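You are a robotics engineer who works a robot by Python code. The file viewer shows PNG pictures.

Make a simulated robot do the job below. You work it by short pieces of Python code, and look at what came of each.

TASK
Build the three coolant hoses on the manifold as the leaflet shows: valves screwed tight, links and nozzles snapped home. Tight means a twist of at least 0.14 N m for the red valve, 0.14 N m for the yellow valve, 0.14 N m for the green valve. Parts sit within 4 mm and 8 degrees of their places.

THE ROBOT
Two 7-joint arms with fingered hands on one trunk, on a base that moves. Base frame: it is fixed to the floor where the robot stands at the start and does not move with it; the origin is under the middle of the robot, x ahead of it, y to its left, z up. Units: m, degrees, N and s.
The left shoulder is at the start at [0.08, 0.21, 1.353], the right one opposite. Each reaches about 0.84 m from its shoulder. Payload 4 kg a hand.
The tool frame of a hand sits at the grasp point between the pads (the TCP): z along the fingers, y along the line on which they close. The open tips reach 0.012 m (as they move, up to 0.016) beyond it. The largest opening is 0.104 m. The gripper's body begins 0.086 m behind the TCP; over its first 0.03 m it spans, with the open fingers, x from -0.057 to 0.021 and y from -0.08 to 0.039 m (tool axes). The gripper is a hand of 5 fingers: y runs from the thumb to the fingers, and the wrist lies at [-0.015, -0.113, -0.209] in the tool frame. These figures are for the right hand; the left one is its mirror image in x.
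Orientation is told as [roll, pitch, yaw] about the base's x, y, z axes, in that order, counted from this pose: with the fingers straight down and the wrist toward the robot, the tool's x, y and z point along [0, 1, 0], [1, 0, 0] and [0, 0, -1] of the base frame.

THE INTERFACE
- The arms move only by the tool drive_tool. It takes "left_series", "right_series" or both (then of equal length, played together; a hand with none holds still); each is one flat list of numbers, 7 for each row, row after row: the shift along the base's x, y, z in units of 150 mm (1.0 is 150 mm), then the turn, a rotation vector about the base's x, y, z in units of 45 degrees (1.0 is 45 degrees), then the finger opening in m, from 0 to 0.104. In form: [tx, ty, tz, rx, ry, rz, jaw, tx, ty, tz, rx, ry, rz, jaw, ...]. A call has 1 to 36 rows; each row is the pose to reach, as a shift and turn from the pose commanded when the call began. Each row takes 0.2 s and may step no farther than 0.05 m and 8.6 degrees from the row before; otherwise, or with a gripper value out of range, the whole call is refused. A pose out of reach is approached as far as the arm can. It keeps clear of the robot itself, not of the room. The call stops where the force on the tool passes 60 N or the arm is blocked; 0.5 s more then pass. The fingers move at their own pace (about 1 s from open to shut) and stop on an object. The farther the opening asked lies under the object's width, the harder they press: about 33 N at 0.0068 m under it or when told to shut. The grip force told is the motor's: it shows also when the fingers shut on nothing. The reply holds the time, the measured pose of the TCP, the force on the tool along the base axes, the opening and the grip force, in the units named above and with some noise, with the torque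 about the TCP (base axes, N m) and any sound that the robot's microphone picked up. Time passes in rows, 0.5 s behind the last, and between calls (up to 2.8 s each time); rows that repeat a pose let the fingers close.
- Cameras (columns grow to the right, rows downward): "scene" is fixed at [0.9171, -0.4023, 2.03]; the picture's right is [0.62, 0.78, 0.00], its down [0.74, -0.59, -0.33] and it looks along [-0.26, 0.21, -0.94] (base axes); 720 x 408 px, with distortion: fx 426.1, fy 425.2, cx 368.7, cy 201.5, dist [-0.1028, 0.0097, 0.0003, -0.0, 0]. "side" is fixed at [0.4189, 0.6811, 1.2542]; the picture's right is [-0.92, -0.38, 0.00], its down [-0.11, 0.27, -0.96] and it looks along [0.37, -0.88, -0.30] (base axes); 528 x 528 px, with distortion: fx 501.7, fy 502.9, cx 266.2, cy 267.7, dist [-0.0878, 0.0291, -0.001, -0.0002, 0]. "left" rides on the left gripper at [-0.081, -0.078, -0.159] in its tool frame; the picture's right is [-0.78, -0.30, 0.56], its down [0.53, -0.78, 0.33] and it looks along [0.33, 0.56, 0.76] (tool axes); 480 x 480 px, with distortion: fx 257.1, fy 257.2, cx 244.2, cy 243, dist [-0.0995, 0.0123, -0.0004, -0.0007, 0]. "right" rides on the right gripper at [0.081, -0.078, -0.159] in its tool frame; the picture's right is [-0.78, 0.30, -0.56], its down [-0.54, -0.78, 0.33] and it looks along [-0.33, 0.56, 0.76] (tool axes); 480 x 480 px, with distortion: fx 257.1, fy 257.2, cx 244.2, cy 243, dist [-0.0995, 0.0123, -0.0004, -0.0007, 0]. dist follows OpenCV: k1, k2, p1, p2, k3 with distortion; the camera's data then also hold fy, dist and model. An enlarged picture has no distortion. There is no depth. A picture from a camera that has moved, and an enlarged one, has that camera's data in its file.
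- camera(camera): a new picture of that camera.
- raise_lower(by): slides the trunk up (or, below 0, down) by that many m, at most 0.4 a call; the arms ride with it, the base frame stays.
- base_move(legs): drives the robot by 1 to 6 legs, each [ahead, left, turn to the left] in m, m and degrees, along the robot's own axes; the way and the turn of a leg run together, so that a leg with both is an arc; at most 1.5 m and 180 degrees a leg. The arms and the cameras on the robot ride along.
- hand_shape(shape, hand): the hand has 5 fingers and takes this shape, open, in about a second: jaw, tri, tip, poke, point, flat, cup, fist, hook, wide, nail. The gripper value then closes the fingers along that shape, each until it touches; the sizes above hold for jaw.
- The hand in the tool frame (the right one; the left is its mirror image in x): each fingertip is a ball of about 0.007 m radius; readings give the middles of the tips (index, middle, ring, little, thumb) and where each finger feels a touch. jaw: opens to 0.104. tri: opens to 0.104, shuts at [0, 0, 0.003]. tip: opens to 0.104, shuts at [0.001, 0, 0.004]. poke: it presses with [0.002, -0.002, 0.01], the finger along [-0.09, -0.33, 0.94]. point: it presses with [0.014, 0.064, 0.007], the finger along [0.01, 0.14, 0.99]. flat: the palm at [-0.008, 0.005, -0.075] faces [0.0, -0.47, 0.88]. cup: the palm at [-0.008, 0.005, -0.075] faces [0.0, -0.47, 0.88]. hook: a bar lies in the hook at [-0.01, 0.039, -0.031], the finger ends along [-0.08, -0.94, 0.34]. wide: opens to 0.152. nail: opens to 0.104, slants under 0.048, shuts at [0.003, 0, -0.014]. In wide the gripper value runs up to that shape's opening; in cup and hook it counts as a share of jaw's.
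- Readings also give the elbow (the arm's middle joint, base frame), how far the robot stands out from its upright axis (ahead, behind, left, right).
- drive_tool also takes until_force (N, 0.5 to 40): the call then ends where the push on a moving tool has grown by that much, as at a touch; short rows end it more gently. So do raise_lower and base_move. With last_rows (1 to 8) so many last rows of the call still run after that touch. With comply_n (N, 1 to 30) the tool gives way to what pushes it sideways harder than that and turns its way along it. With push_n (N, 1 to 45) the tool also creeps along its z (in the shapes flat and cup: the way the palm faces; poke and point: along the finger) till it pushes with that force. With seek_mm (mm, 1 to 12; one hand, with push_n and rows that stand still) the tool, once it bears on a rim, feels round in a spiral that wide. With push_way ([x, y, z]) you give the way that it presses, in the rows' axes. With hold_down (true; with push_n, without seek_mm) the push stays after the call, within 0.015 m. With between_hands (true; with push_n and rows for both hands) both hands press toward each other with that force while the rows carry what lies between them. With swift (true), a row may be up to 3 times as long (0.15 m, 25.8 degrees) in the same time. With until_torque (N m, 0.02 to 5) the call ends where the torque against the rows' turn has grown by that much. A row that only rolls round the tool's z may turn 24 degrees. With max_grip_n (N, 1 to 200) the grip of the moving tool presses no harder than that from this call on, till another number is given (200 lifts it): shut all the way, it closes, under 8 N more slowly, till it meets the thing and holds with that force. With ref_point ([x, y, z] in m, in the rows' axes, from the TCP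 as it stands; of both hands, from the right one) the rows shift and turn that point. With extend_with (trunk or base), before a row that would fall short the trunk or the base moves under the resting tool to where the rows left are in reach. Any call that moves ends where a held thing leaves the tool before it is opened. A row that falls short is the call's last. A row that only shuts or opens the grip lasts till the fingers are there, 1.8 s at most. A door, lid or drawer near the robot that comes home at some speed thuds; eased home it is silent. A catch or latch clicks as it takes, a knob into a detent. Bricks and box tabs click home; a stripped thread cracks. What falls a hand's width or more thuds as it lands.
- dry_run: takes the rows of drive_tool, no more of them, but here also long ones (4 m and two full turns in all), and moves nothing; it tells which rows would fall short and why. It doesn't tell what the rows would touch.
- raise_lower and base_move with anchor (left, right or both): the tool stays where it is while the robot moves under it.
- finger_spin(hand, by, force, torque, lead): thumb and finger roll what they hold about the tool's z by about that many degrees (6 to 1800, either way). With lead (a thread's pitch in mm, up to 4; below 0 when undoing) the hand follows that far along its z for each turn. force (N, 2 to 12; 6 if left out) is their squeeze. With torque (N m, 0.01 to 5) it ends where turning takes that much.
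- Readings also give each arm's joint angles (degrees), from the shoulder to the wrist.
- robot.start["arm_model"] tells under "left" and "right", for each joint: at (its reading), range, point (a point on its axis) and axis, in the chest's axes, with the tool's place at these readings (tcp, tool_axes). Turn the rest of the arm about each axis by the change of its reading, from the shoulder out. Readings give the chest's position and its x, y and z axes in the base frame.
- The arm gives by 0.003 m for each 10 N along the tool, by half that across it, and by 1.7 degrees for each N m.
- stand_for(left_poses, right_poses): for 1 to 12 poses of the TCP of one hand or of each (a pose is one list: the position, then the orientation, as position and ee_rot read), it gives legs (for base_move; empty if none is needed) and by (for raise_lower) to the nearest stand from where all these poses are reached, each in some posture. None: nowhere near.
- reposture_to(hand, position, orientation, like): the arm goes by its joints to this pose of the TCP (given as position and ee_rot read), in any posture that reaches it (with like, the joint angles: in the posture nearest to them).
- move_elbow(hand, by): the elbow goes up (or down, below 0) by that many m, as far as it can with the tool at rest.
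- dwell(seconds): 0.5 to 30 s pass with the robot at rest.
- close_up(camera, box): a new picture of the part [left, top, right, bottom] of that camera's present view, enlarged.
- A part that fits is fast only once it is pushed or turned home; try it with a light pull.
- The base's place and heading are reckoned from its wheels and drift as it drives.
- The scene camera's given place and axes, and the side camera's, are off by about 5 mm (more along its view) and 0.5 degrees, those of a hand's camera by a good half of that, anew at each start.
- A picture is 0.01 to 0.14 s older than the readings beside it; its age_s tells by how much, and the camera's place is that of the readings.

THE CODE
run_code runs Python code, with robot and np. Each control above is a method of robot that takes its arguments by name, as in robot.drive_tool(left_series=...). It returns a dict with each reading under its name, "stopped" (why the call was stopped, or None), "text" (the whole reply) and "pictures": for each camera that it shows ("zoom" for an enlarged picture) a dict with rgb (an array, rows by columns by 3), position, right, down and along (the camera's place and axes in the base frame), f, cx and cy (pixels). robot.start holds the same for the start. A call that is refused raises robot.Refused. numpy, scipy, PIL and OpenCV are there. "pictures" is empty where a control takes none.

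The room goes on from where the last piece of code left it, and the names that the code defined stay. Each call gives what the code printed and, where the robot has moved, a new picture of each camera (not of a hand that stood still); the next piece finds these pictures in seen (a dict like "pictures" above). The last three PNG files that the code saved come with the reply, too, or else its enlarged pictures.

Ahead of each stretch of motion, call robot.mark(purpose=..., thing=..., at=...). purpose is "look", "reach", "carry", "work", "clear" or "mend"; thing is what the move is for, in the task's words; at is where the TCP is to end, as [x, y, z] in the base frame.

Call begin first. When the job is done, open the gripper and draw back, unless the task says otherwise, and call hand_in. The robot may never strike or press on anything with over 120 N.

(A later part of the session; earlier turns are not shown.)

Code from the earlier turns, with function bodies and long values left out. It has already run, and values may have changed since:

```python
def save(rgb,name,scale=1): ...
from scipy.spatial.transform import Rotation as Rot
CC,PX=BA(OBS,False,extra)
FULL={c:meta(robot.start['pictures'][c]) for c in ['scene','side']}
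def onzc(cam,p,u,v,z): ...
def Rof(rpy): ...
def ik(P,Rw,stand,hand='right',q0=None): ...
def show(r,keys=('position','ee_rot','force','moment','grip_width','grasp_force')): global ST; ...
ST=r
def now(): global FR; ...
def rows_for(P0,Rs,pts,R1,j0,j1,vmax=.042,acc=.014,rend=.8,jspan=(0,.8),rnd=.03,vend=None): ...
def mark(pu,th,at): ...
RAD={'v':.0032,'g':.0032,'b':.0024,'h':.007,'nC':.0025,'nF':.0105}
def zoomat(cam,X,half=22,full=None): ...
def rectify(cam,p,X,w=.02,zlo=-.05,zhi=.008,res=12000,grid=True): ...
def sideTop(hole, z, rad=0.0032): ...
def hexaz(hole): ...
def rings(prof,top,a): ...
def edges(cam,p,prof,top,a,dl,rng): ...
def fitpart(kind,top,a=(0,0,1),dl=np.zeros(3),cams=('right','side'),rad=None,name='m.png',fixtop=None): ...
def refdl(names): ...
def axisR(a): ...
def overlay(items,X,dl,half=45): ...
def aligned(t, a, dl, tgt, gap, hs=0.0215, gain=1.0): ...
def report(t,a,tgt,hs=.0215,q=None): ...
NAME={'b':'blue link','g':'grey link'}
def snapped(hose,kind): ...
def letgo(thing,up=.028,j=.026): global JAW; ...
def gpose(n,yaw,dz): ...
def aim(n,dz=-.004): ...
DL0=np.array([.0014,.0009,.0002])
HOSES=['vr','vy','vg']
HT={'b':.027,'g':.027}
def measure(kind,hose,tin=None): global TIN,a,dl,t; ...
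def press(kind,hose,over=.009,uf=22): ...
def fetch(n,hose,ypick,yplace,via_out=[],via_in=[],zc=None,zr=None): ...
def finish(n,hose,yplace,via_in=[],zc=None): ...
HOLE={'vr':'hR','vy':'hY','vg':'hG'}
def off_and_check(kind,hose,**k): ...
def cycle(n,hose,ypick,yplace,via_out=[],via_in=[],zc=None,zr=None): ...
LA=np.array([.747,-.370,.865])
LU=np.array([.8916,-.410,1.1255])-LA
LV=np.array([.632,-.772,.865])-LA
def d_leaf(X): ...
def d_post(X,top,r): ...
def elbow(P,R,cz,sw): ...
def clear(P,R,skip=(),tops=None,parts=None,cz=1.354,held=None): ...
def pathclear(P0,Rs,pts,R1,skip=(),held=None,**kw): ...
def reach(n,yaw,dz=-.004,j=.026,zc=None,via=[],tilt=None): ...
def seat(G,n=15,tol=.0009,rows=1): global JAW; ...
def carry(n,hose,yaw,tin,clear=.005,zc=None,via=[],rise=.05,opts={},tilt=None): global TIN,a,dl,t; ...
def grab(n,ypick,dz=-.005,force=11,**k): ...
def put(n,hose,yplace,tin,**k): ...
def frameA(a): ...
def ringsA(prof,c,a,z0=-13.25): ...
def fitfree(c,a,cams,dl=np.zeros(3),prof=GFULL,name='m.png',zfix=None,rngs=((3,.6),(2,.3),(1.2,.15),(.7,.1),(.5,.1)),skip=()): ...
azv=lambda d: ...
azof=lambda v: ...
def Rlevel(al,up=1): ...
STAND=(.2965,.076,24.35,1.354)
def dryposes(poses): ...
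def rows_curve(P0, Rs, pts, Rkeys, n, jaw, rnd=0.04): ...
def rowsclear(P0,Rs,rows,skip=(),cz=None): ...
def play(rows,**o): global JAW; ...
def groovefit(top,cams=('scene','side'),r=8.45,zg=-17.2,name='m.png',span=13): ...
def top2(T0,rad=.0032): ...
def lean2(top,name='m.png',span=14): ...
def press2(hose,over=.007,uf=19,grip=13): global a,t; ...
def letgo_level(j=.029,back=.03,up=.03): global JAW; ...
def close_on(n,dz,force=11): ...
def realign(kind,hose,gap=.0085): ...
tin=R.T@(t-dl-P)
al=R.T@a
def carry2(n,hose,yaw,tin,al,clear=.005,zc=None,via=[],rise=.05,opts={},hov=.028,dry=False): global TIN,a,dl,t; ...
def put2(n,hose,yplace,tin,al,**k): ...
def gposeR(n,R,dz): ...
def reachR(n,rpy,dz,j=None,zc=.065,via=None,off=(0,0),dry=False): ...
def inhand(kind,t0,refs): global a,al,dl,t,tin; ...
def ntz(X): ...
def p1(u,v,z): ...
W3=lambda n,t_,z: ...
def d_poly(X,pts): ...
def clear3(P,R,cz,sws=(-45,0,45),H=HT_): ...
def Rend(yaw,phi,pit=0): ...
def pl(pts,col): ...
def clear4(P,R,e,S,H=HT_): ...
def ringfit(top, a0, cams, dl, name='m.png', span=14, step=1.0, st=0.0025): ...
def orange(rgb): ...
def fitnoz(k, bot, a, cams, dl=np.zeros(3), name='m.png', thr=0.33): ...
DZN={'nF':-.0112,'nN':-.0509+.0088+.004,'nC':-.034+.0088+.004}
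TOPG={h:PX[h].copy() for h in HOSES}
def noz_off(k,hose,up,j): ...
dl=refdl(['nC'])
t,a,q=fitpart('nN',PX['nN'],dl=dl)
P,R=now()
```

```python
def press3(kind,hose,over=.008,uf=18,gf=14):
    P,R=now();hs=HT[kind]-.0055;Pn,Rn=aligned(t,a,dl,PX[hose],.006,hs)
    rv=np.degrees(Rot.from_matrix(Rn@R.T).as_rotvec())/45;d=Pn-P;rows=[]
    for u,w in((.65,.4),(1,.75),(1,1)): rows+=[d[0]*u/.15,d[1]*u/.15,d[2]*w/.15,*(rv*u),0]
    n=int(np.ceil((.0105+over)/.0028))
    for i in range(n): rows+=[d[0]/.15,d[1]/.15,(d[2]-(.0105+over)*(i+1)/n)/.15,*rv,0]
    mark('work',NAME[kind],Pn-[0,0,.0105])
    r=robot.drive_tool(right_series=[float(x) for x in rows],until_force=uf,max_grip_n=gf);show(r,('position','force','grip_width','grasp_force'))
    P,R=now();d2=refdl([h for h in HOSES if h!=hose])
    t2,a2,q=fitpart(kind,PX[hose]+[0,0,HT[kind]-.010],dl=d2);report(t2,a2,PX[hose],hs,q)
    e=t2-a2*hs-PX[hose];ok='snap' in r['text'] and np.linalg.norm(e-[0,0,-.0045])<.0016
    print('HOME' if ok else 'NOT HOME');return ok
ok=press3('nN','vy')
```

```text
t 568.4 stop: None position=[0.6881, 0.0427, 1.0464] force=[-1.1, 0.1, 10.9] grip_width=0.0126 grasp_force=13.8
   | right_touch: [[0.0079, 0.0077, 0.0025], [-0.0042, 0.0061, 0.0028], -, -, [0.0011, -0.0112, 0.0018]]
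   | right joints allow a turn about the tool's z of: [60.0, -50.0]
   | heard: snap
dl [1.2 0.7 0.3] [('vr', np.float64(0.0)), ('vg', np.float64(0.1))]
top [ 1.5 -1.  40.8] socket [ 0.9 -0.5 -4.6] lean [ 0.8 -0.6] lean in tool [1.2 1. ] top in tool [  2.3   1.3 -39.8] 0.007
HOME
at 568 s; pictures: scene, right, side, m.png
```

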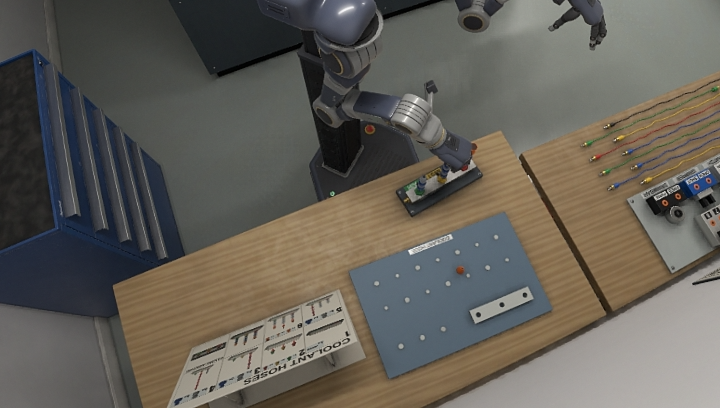

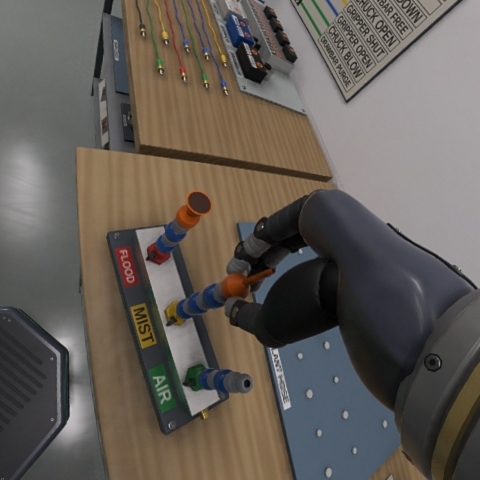

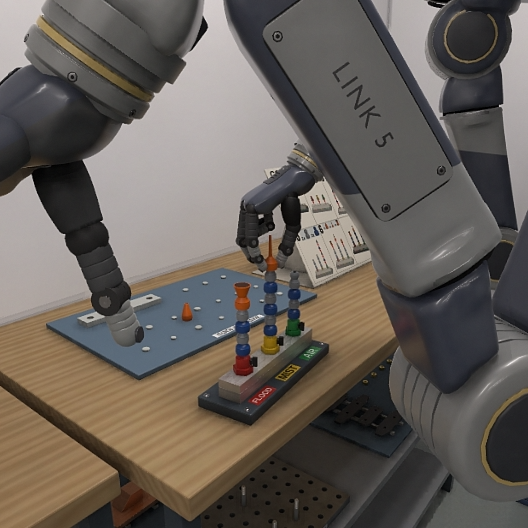

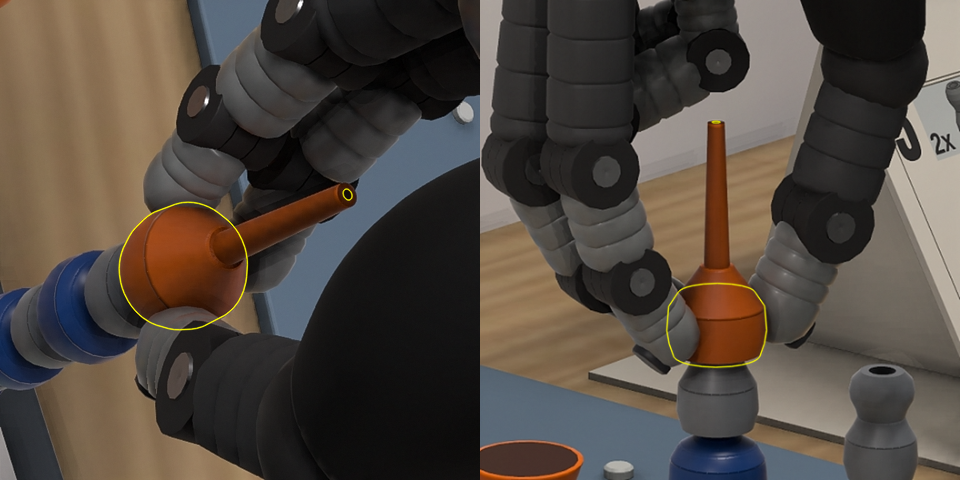

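```python
noz_off('nN','vy',.066,.038)
P,R=now();dl=refdl(['vr','vg']);t,a,q=fitpart('nN',PX['vy'],dl=dl);report(t,a,TOPG['vy'],.0454,q)
z=zoomat('scene',PX['nC']-[0,0,.02],22);save(z['rgb'],'z.png',1.5)
D2=[]
for u,v in[(448,283),(468,275),(457,252),(437,259),(487,267)]:
    d=onzc('scene',FULL['scene'],u,v,.872);D2.append(d);print(((d-PX['nC'])[:2]*1000).round(1),azof(d-PX['nC']))
for y in(-20,-10,0,10,20,30,40,50,60,70):
    Rg=Rof([0,-2,y]);G=gposeR('nC',Rg,DZN['nC'])
    tp=np.array([[x,yy,.004] for x in(-.0087,.0092) for yy in(.012,.017,.022,.027)]+[[0,-yy,.003] for yy in(.016,.022,.028)])@Rg.T+G
    print(y,round(min(np.linalg.norm((tp-d)[:,:2],axis=1).min() for d in D2)*1000,1),{k:v for k,v in clear3(G,Rg,1.352,sws=(-35,-15,0,15,35))[0].items() if k not in('nN','nF','nC','tab')})
```

```text
t 571.1 stop: None position=[0.6855, 0.0405, 1.1126] force=[0.1, 0.3, 0.1] grip_width=0.0384
   | right joints allow a turn about the tool's z of: [20.0, -230.0]
top at (np.float64(181.17), -0.11, np.float64(0.38)) expected 181.15
dl [ 1.1 -0.1  0.2] [('vr', np.float64(0.1)), ('vg', np.float64(0.1))]
top [-0.1  0.  41. ] socket [-0.2  0.1 -4.4] lean [ 0.1 -0.1] lean in tool [2.  0.5] top in tool [ 2.2  1.5 26.4] 0.015
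[  5.1 -48.5] -84.0
[23.3  8.8] 20.7
[-43.4  28.3] 146.9
[-63.5 -28.2] -156.1
[40.2 64.8] 58.2
-20 7.8 {'vy': (2, 30), 'vg': (16, 44)}
-10 3.8 {'vy': (15, 30), 'vg': (18, 44)}
0 1.9 {'vy': (25, 31), 'vg': (23, 44)}
10 4.7 {'vy': (32, 31), 'vg': (28, 30)}
20 8.7 {'vy': (37, 32), 'vg': (29, 31)}
30 5.3 {'vy': (41, 33), 'vg': (32, 32)}
40 2.3 {'vy': (42, 33), 'vg': (34, 32)}
50 3.2 {'vy': (37, 35), 'vg': (39, 33)}
60 7.1 {'vy': (34, 35), 'vg': (45, 35)}
70 9.9 {'vy': (37, 35), 'vg': (47, 35)}
at 571 s; pictures: scene, right, side, m.png, z.png
```

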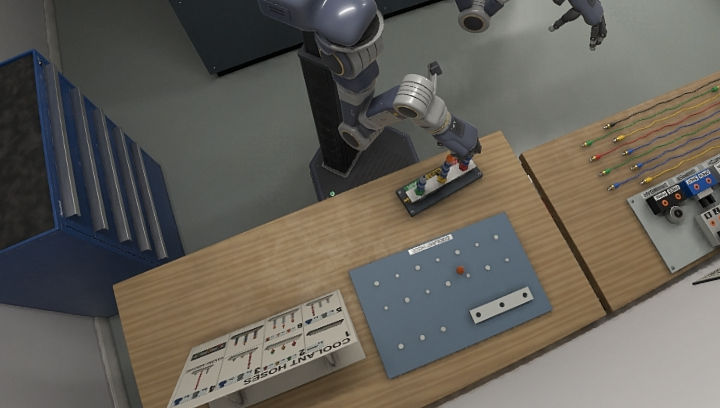

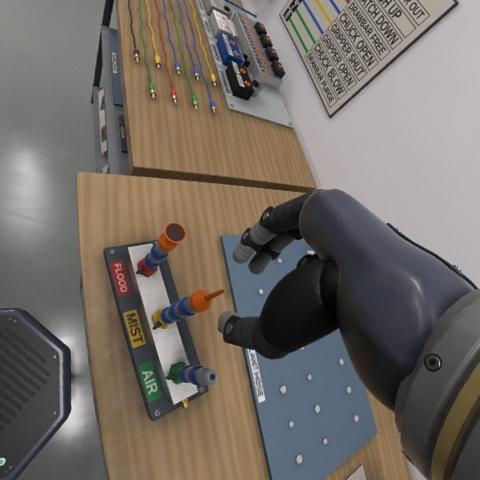

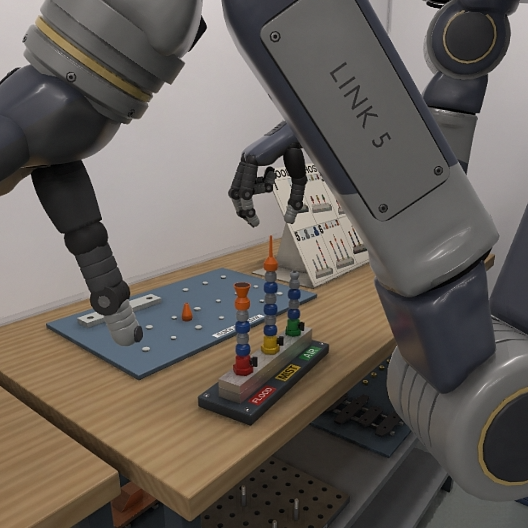

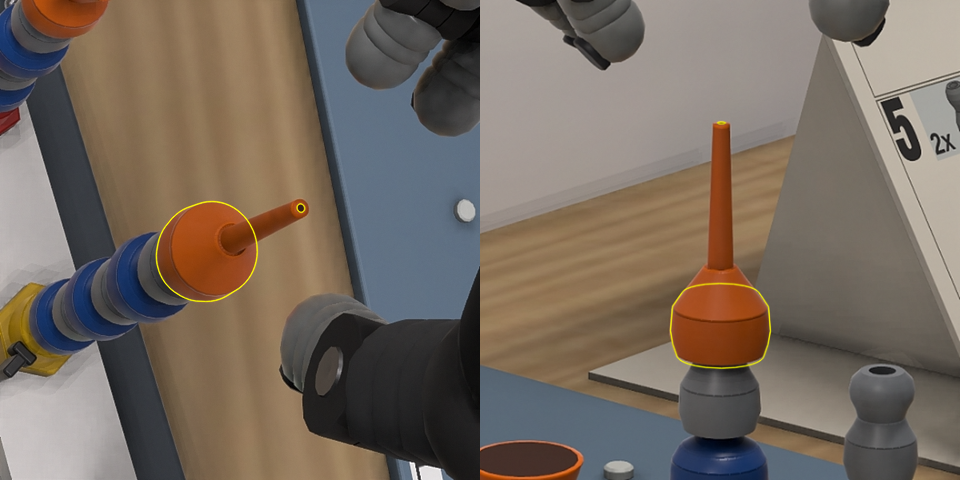

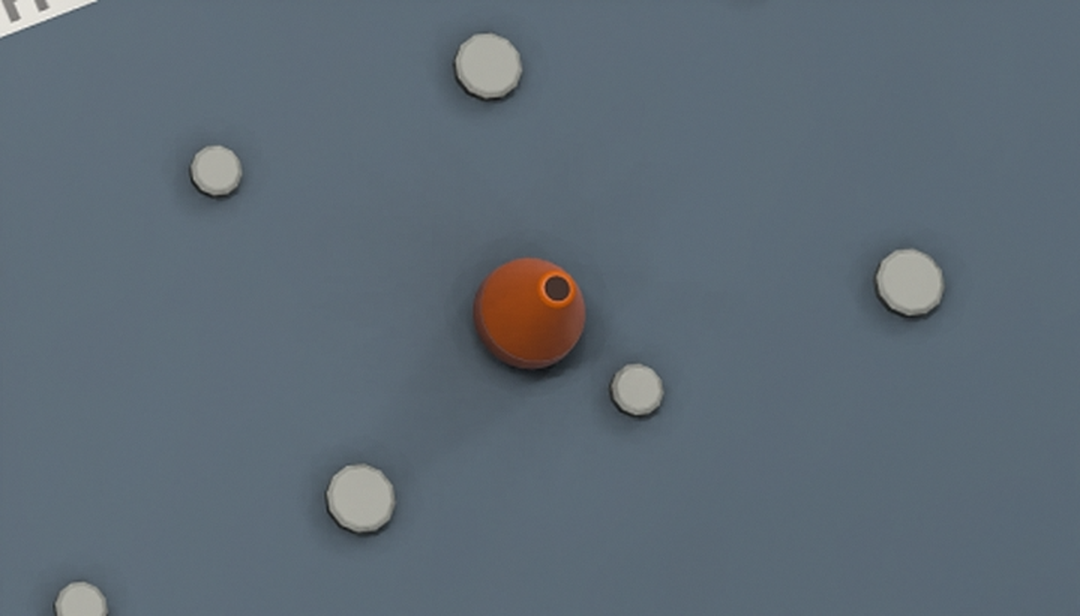

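```python
P,R=now();Rg=Rof([0,-2,74]);G=gposeR('nC',Rg,DZN['nC'])-DL0+[0,0,.002]
rows=rows_curve(P,R,[P+[.09,-.035,.003],G+[0,0,.11],G],[(.12,R),(.7,Rg)],17,.038,rnd=[.05,.055])
cl=[min([v[0] for k,v in clear3(P+rw[:3]*.15,Rot.from_rotvec(np.radians(rw[3:6]*45)).as_matrix()@R,1.352,sws=(-35,0,35))[0].items() if k not in('nN','nF','nC','tab')]+[99]) for rw in rows];print(cl)
print([(np.round((P+rw[:3]*.15-G)*1000)).tolist() for rw in rows[-8:]])
txt=robot.dry_run(right_series=[float(x) for x in rows.ravel()])['text'];assert min(cl)>=10 and txt.startswith('every'),txt
mark('reach','cone nozzle',G);r=play(rows)
P,R=now();dl=refdl(['nC'])
t,a,q=fitpart('nC',PX['nC'],dl=dl);print(((t-PX['nC'])*1000).round(1),np.degrees(a[:2]).round(1),q,'grip point in tool',(R.T@(t-a*(.034-.0088)-dl-P)*1000).round(1))
```

```text
max step 0.03 3.7
[20, 21, 32, 99, 99, 41, 29, 19, 13, 13, 19, 26, 30, 33, 36, 38, 39]
[[-27.0, 18.0, 133.0], [-12.0, 8.0, 110.0], [-2.0, 2.0, 82.0], [0.0, 0.0, 53.0], [0.0, 0.0, 31.0], [0.0, 0.0, 15.0], [0.0, 0.0, 4.0], [0.0, 0.0, 0.0]]
t 575.5 stop: None position=[0.914, -0.0814, 0.884] ee_rot=[-0.1, -2.0, 73.9] force=[1.0, 0.6, -1.2] moment=[-0.01, 0.05, -0.02] grip_width=0.0384 grasp_force=0.1
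   | right joints allow a turn about the tool's z of: [210.0, -50.0]
   at [ 0.9138 -0.0836  0.8838] q [38.3, 34.8, 2.7, 50.8, 37.6, -86.3, -92.8] elbow [0.6051, -0.1196, 1.0935] chest z 1.3509 tips [[0.0091, 0.0264, 0.0038], [-0.0082, 0.0258, 0.0047], [0.0004, -0.0268, 0.0037]]
dl [0.9 0.7 1. ] [('nC', np.float64(0.1))]
[-0.1  0.  -0.1] [-0.4 -0.1] 0.029 grip point in tool [1.6 1.6 6.6]
at 576 s; pictures: scene, right, side, m.png
```

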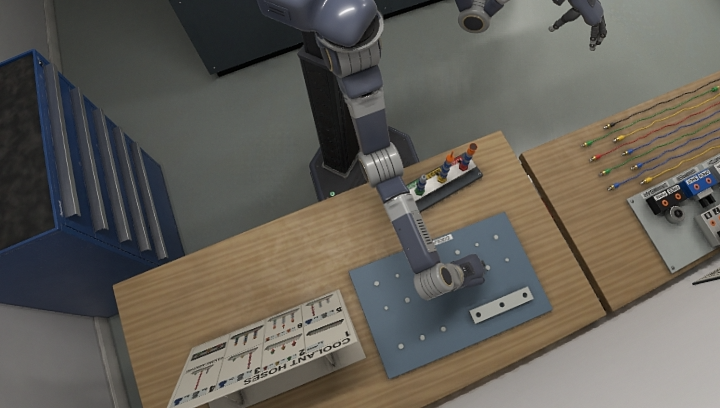

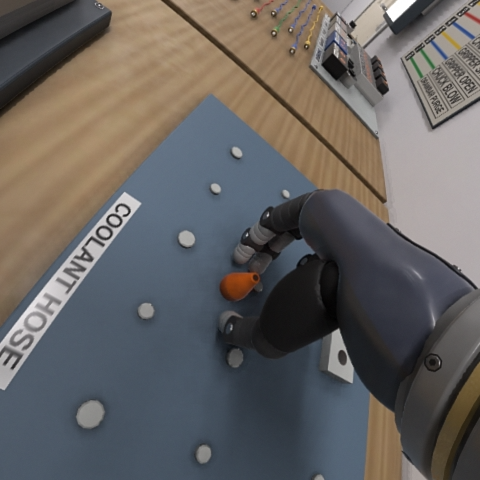

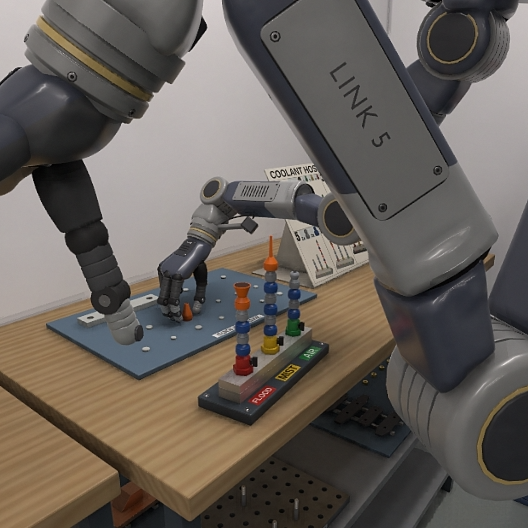

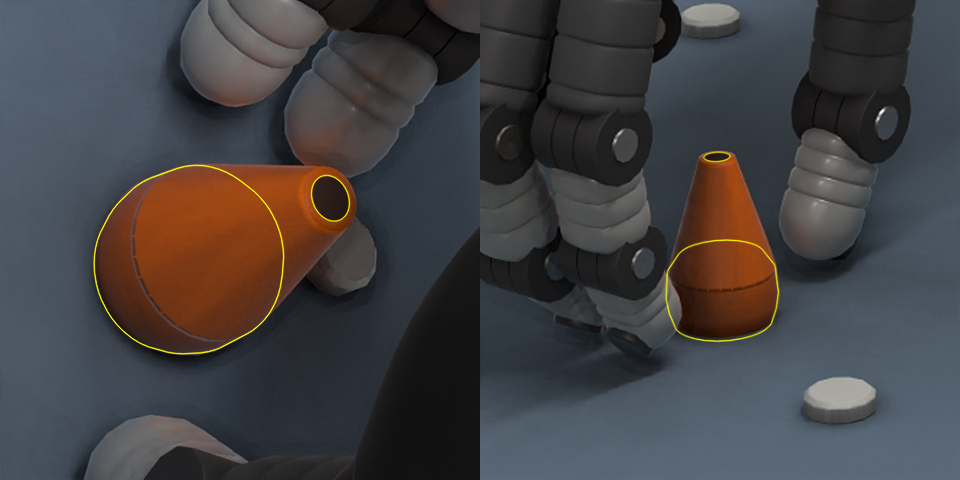

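```python
P,R=now();seat(P+R@np.array([.0013,.0011,.0016]),12,rows=2)
inhand('nC',[0.0005,.001,-.0205],['nC'])
```

```text
t 577.4 stop: None force=[0.8, -1.4, 2.4] grip_width=0.0086 grasp_force=12.2
   | right_mean force: [-0.45, -1.29, 2.61]
   | right_touch: [[0.0064, 0.0079, 0.0037], [-0.0047, 0.0049, 0.0036], -, -, [0.0013, -0.0123, 0.0052]]
   | right joints allow a turn about the tool's z of: [210.0, -50.0]
   tips [[0.0079, 0.012, 0.0038], [-0.0078, 0.0083, 0.0041], [0.0001, -0.0171, 0.0029]]
dl [0.9 1.2 1.2] [('nC', np.float64(0.1))]
top in tool [  2.6  -0.8 -20.8] lean in tool [0.8 2.6] lean [-0.4  0.9] 0.067
at 577 s; pictures: scene, right, side, m.png
```

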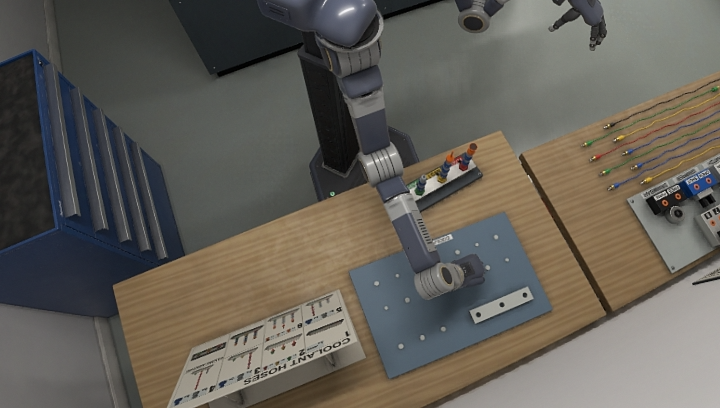

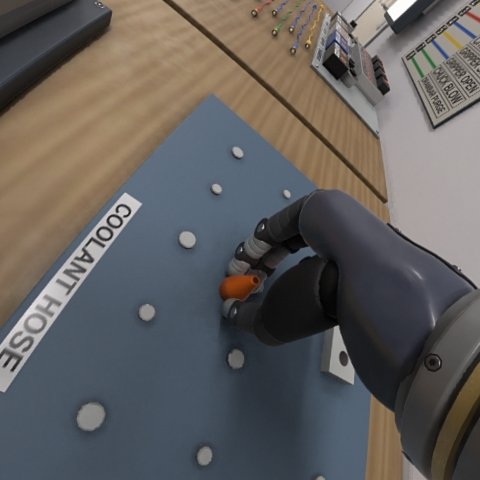

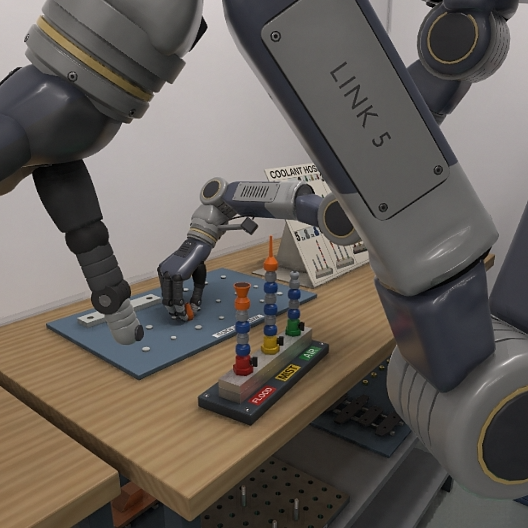

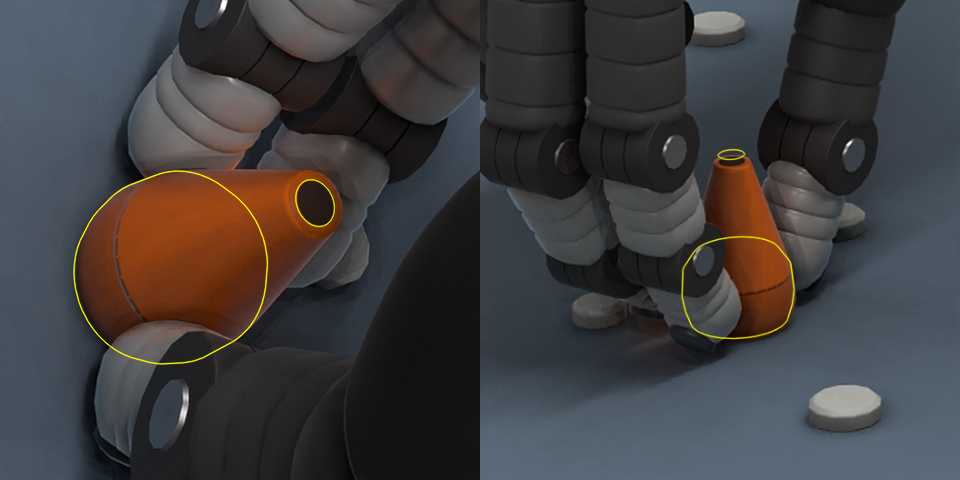

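```python
Ry=Rof([0,0,30]);R1=axisR(Ry@al).T@Ry;H=PX['vg']-DL0-R1@tin+[0,0,.039]
print(clear(H,R1,skip=('vg','nC','nN')),clear(H-[0,0,.02],R1,skip=('vg','nC','nN')))
PX['nN0']=PX['nN'].copy();PX['nN']=np.array([2.,2,0])
P,R=now();pts=[P+[0,0,.14],np.array([.75,-.05,1.062]),H+[0,0,.028],H];kw=dict(rnd=[.05,.05,.02],acc=.012,vend=.008)
rows=np.array(rows_for(P,R,pts,R1,0,0,**kw)).reshape(-1,7)
cl=[clear(P+rw[:3]*.15,Rot.from_rotvec(np.radians(rw[3:6]*45)).as_matrix()@R,skip=('vg','nC'))[:2] for rw in rows];print(cl)
txt=robot.dry_run(right_series=[float(x) for x in rows.ravel()])['text'];assert min(cl)[0]>=20 and txt.startswith('every'),txt
q=carry2('nC','vg',30,tin,al,zc=.14,via=[np.array([.75,-.05,1.062])])
```

```text
(35, 'vy', 1, np.float64(0.176)) (33, 'vy', 2, np.float64(0.19))
[(89, 'vy'), (88, 'vy'), (86, 'vy'), (83, 'vy'), (81, 'vy'), (89, 'vy'), (101, 'vy'), (114, 'vy'), (92, 'vy'), (64, 'vy'), (45, 'vy'), (37, 'vy'), (36, 'vy'), (35, 'vy')]
carry clearance (5, 'vg', 29, 13) [ 0.8 -2.6 30. ] [ 0.6773 -0.0303  1.0306]
t 580.5 stop: None position=[0.676, -0.0268, 1.0298] ee_rot=[0.4, -2.7, 30.3] force=[-0.4, 0.4, 0.2] moment=[0.0, 0.02, -0.03] grip_width=0.008 grasp_force=8.0
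   | right_touch: [[0.007, 0.0079, 0.0041], [-0.0055, 0.0056, 0.0042], -, -, [0.0002, -0.0108, 0.0031]]
   | right joints allow a turn about the tool's z of: [10.0, -40.0]
   at [ 0.6755 -0.0284  1.0293] [ 0.53 -2.8  30.2 ] err mm [-1.8  1.9 -1.3] q [31.2, -23.2, 2.4, 139.0, 25.2, -83.7, -34.4] elbow [0.3177, -0.065, 1.0878] chest z 1.3527
   tips [[0.0095, 0.0117, 0.005], [-0.0078, 0.0083, 0.0041], [-0.001, -0.0158, 0.0034]]
dl [0.3 1.4 1.2] [('vr', np.float64(0.0)), ('vy', np.float64(0.1))]
top [ 0.   3.6 37.4] socket [-1.9  2.8  9. ] lean [3.8 1.6] lean in tool [-0.   6.9] top in tool [  2.1   2.4 -19.4] 0.062
at 581 s; pictures: scene, right, side, m.png
```

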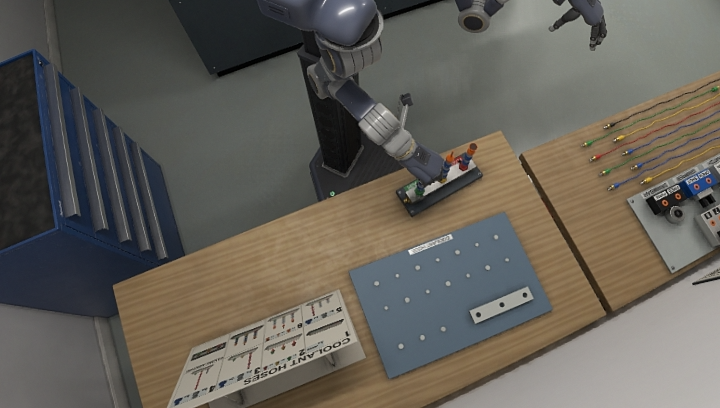

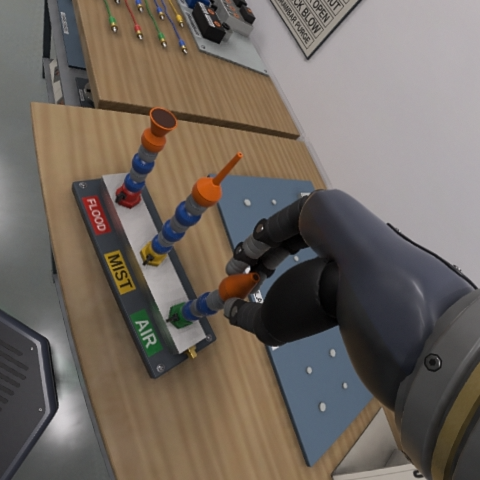

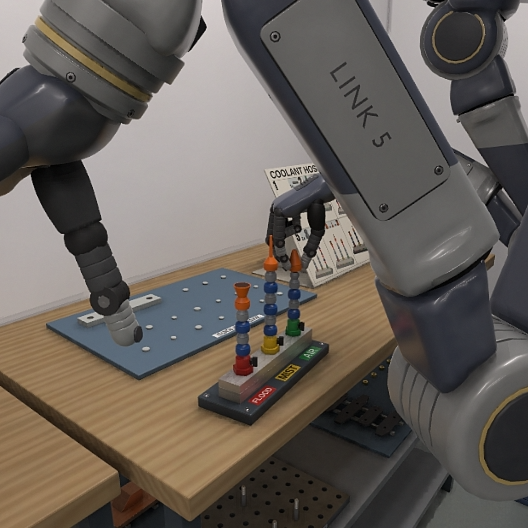

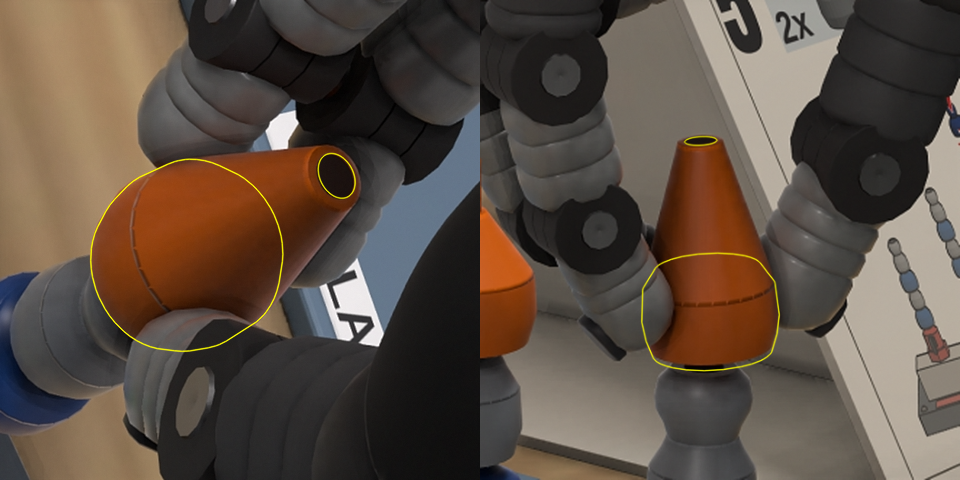

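```python
ok=press3('nC','vg',over=.009,uf=18,gf=12)
```

```text
t 583.4 stop: None position=[0.677, -0.0315, 1.013] force=[-0.6, -0.7, 9.3] grip_width=0.0097 grasp_force=12.3
   | right_touch: [[0.0066, 0.0073, 0.0026], [-0.0044, 0.0046, 0.0039], -, -, [-0.0001, -0.0115, 0.0033]]
   | right joints allow a turn about the tool's z of: [0.0, -50.0]
   | heard: snap
dl [0.5 0.2 0.2] [('vr', np.float64(0.1)), ('vy', np.float64(0.1))]
top [ 0.  -0.1 23.7] socket [ 0.2 -0.  -4.8] lean [-0.3 -0.1] lean in tool [-0.   6.8] top in tool [  1.1   2.3 -21.5] 0.011
HOME
at 583 s; pictures: scene, right, side, m.png
```

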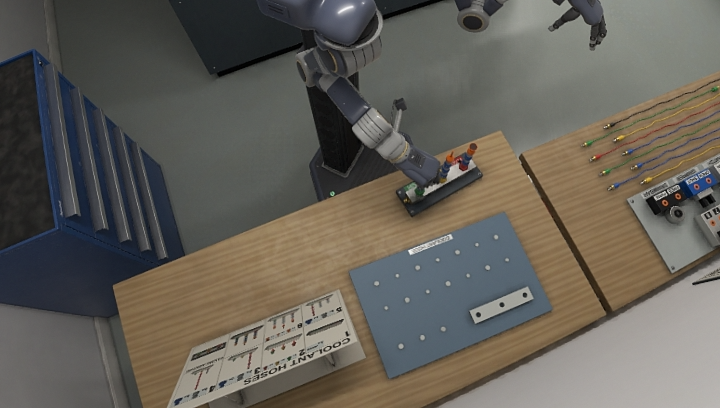

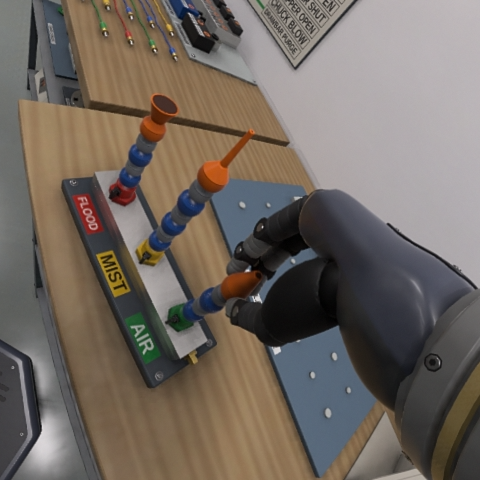

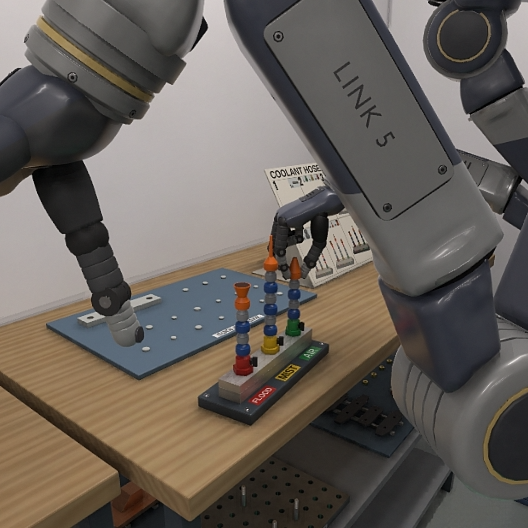

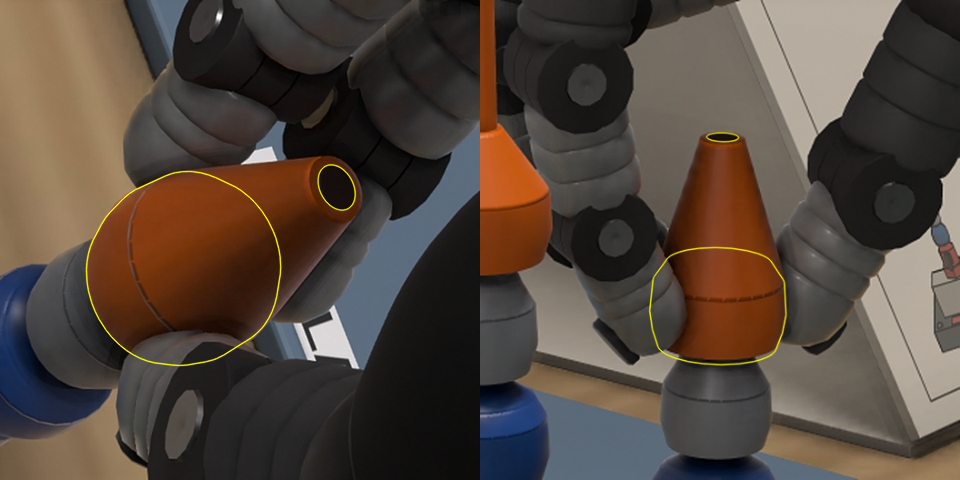

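```python
PX['vg']=TOPG['vg']+[0,0,HT['nC']-.010];RAD['vg']=RAD['nC']
P,R=now();un=min(.00045*max(ST['right_force'][2],0),.012);T=np.array([.715,-.19,1.10])
pre=np.array([[0,0,un/.15,0,0,0,0],[0,0,un/.15,0,0,0,.04]])
r2=rows_curve(P,R,[P+[0,0,.075],T],[(.35,R),(1,Rof([0,0,24]))],11,.04,rnd=[.03]);r2[:,2]+=un/.15;r2[6:,6]=[.055,.07,.085,.1,.1]
rows=np.vstack([pre,r2]);print(rowsclear(P,R,rows));print([np.round(rw[:3]*150).tolist() for rw in rows])
txt=robot.dry_run(right_series=[float(x) for x in rows.ravel()])['text'];print(txt.split('\nright fingertips')[0]);assert txt.startswith('every')
mark('clear','cone nozzle',T);r=play(rows,max_grip_n=200 if False else 12)
```

```text
max step 0.032 1.3
[(-1, 'vg', 23, 1.003), (-1, 'vg', 23, 1.003), (-1, 'vg', 23, 1.009), (0, 'vg', 23, 1.025), (15, 'vg', 10, 1.05), (43, 'vg', 10, 1.076), (56, 'vg', 23, 1.082), (76, 'vg', 23, 1.084), (100, 'vg', 23, 1.087), (89, 'vg', 35, 1.089), (84, 'vg', 35, 1.09), (81, 'vg', 35, 1.091), (80, 'vg', 35, 1.091)]
[[0.0, 0.0, 4.0], [0.0, 0.0, 4.0], [0.0, 0.0, 11.0], [0.0, 0.0, 26.0], [0.0, -0.0, 51.0], [3.0, -14.0, 77.0], [11.0, -45.0, 82.0], [18.0, -76.0, 85.0], [25.0, -105.0, 87.0], [31.0, -128.0, 88.0], [35.0, -145.0, 90.0], [37.0, -155.0, 90.0], [38.0, -159.0, 91.0]]
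right hand would fall short: row 6 (row 6: the arm would meet the robot's body; short by 0.006 m and 0.0 degrees; another posture of the arm reaches the last pose; with extend_with the robot looks for a place from which the rows are in reach)
Traceback (most recent call last):
  File "code153", line 7, in <module>
    txt=robot.dry_run(right_series=[float(x) for x in rows.ravel()])['text'];print(txt.split('\nright fingertips')[0]);assert txt.startswith('every')
                                                                                                                              ~~~~~~~~~~~~~~^^^^^^^^^
AssertionError
at 583 s; pictures: scene, side
```

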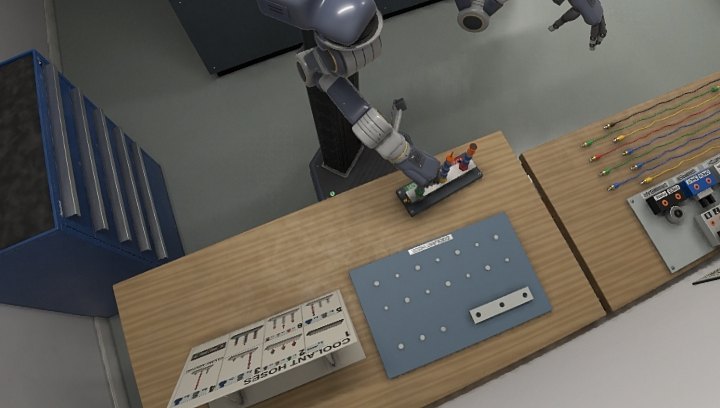

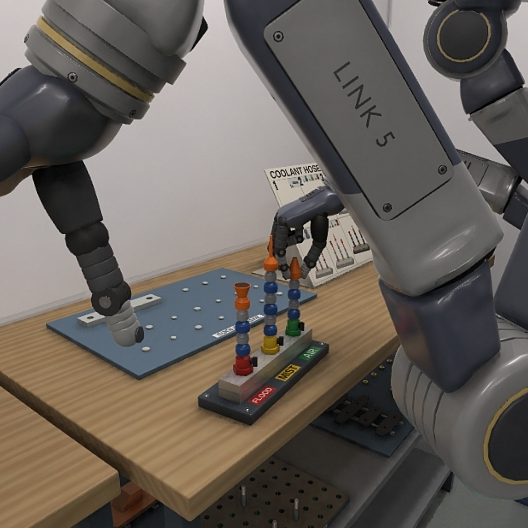

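```python
T=np.array([.748,-.165,1.08])
r2=rows_curve(P,R,[P+[0,0,.052],T],[(.35,R),(1,Rof([0,0,28]))],11,.04,rnd=[.022]);r2[:,2]+=un/.15;r2[6:,6]=[.055,.07,.085,.1,.1]
rows=np.vstack([pre,r2]);print(rowsclear(P,R,rows));print([np.round(rw[:3]*150).tolist() for rw in rows])
txt=robot.dry_run(right_series=[float(x) for x in rows.ravel()])['text'];print(txt.split('\nright fingertips')[0]);assert txt.startswith('every')
mark('clear','cone nozzle',T);r=play(rows)
for h_ in HOSES:
    k={'vr':'nF','vy':'nN','vg':'nC'}[h_];print(h_,sideTop(HOLE[h_],PX[h_][2],RAD[h_]),round((PX[h_][2]-PX[HOLE[h_]][2])*1000,2),(lambda y:((y[0]-PX[h_])*1000).round(1))(top2(PX[h_],RAD[h_])))
zs=zoomat('side',PX['hY']+[0,0,.075],80);save(zs['rgb'],'f1.png',1.8)
zc=zoomat('scene',LA+LU*.5+LV*.5,75);save(np.rot90(zc['rgb'],2),'f2.png',2)
```

```text
max step 0.028 1.0
[(-1, 'vg', 23, 1.003), (-1, 'vg', 23, 1.003), (-1, 'vg', 23, 1.009), (-1, 'vg', 23, 1.022), (10, 'vg', 10, 1.043), (28, 'vg', 23, 1.057), (44, 'vg', 23, 1.06), (66, 'vg', 23, 1.063), (90, 'vg', 23, 1.066), (97, 'vg', 35, 1.068), (87, 'vg', 35, 1.07), (81, 'vg', 35, 1.071), (78, 'vg', 35, 1.071)]
[[0.0, 0.0, 4.0], [0.0, 0.0, 4.0], [0.0, 0.0, 10.0], [0.0, 0.0, 23.0], [1.0, -1.0, 44.0], [11.0, -20.0, 58.0], [24.0, -45.0, 61.0], [37.0, -69.0, 64.0], [49.0, -92.0, 66.0], [58.0, -110.0, 68.0], [65.0, -123.0, 69.0], [69.0, -131.0, 70.0], [71.0, -134.0, 71.0]]
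every row is in reach
t 587.6 stop: None position=[0.7511, -0.1667, 1.0766] ee_rot=[0.1, 0.4, 28.2] force=[0.0, -0.3, 0.1] moment=[0.02, -0.01, -0.02] grip_width=0.0973 grasp_force=0.0
   | right joints allow a turn about the tool's z of: [90.0, 0.0]
   at [ 0.7491 -0.1651  1.0772] q [48.9, 15.2, 13.4, 121.2, 33.3, -115.4, -46.0] elbow [0.5095, -0.1049, 1.0591] chest z 1.3523 tips [[0.0087, 0.0568, 0.0026], [-0.0089, 0.0569, 0.0035], [-0.0003, -0.0583, 0.0013]]
vr (np.float64(129.16), 0.09, np.float64(0.41)) 129.31 [ 0.1 -0.  -0.2]
vy (np.float64(181.16), -0.07, np.float64(0.35)) 181.15 [-0.1  0.   0. ]
vg (np.float64(130.12), -0.09, np.float64(0.36)) 130.29 [-0.   0.  -0.2]
at 588 s; pictures: scene, right, side, f1.png, f2.png
```

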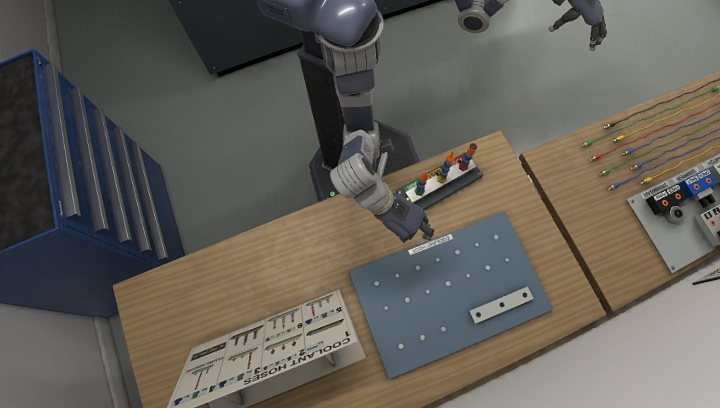

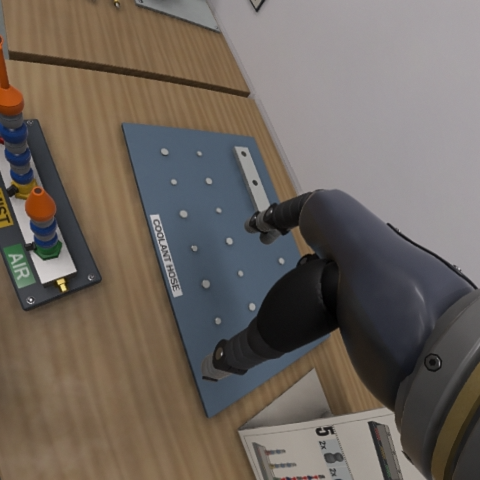

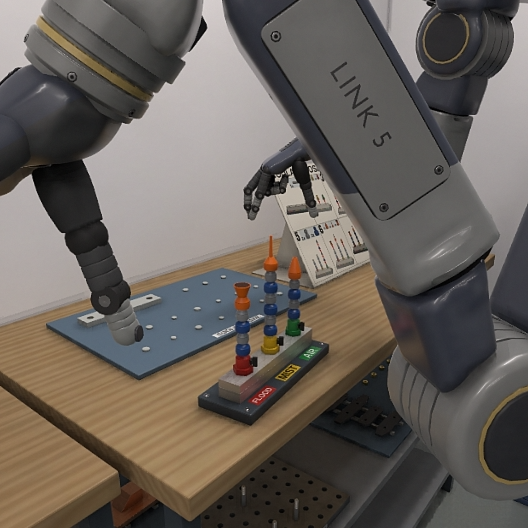

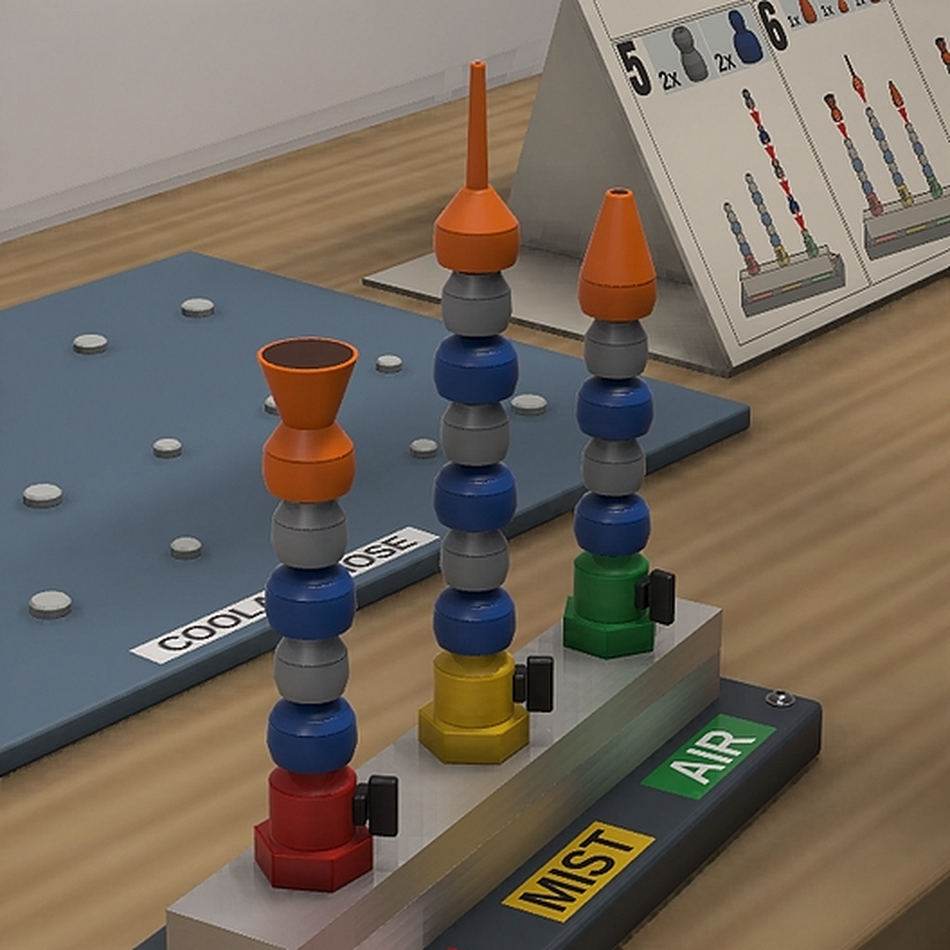

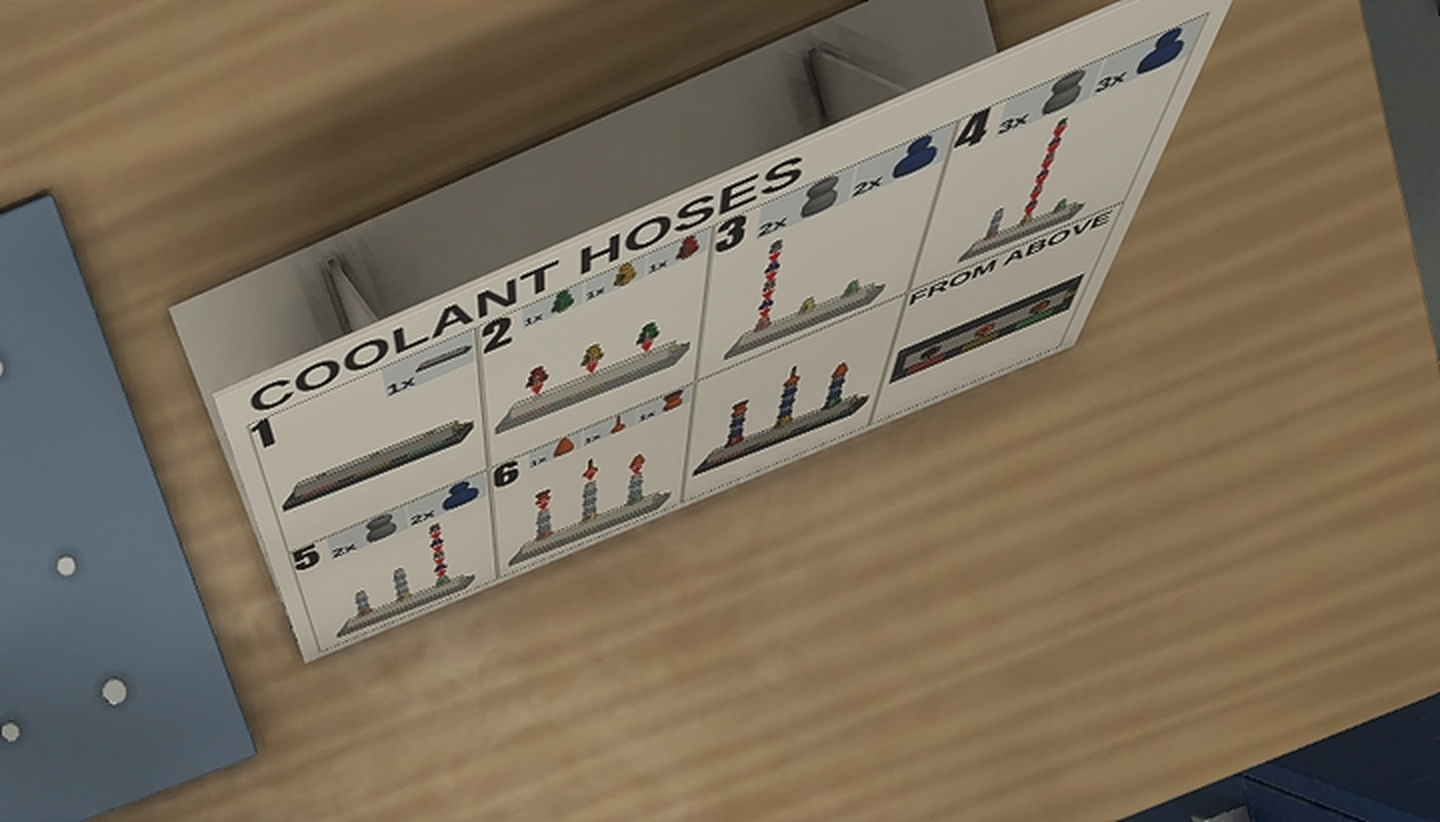

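```python
now()
for h_ in('hR','hY','hG'):
    try: print(h_,hexaz(h_))
    except Exception as e: print(h_,'hexaz',e)
ims=[]
for h_ in('hR','hY','hG'):
    zs=zoomat('side',PX[h_]+[0,0,.018],22);ims.append(rectify('side',zs,PX[h_],w=.026,zlo=-.008,zhi=.04,res=9000))
save(np.hstack(ims),'v.png')
```

```text
hR 192.2
hY 200.2
hG 230.3
at 588 s; pictures: v.png
```

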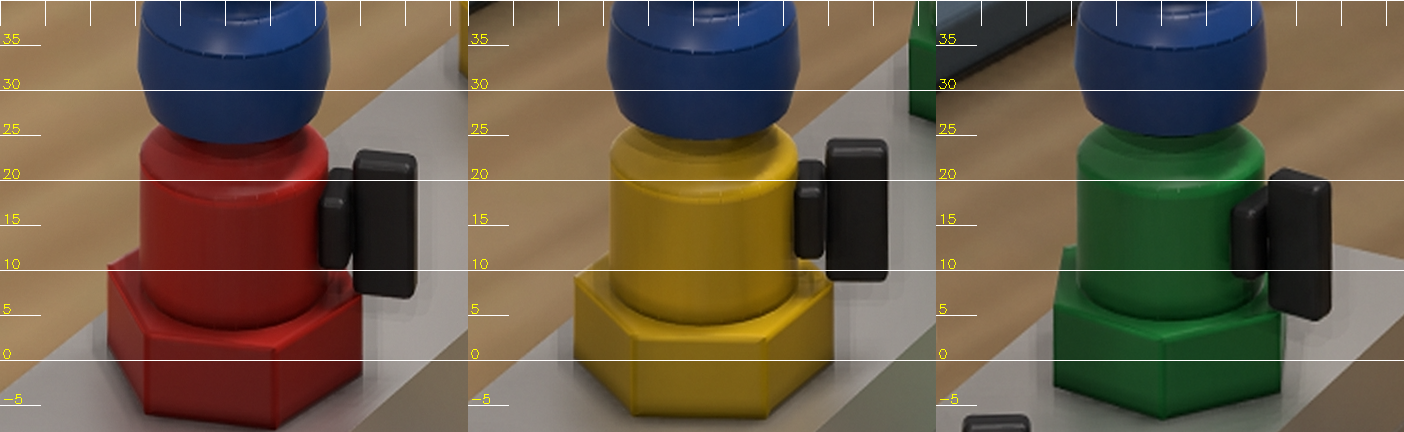

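Request:
hand_in()

```text
Handed in.
```

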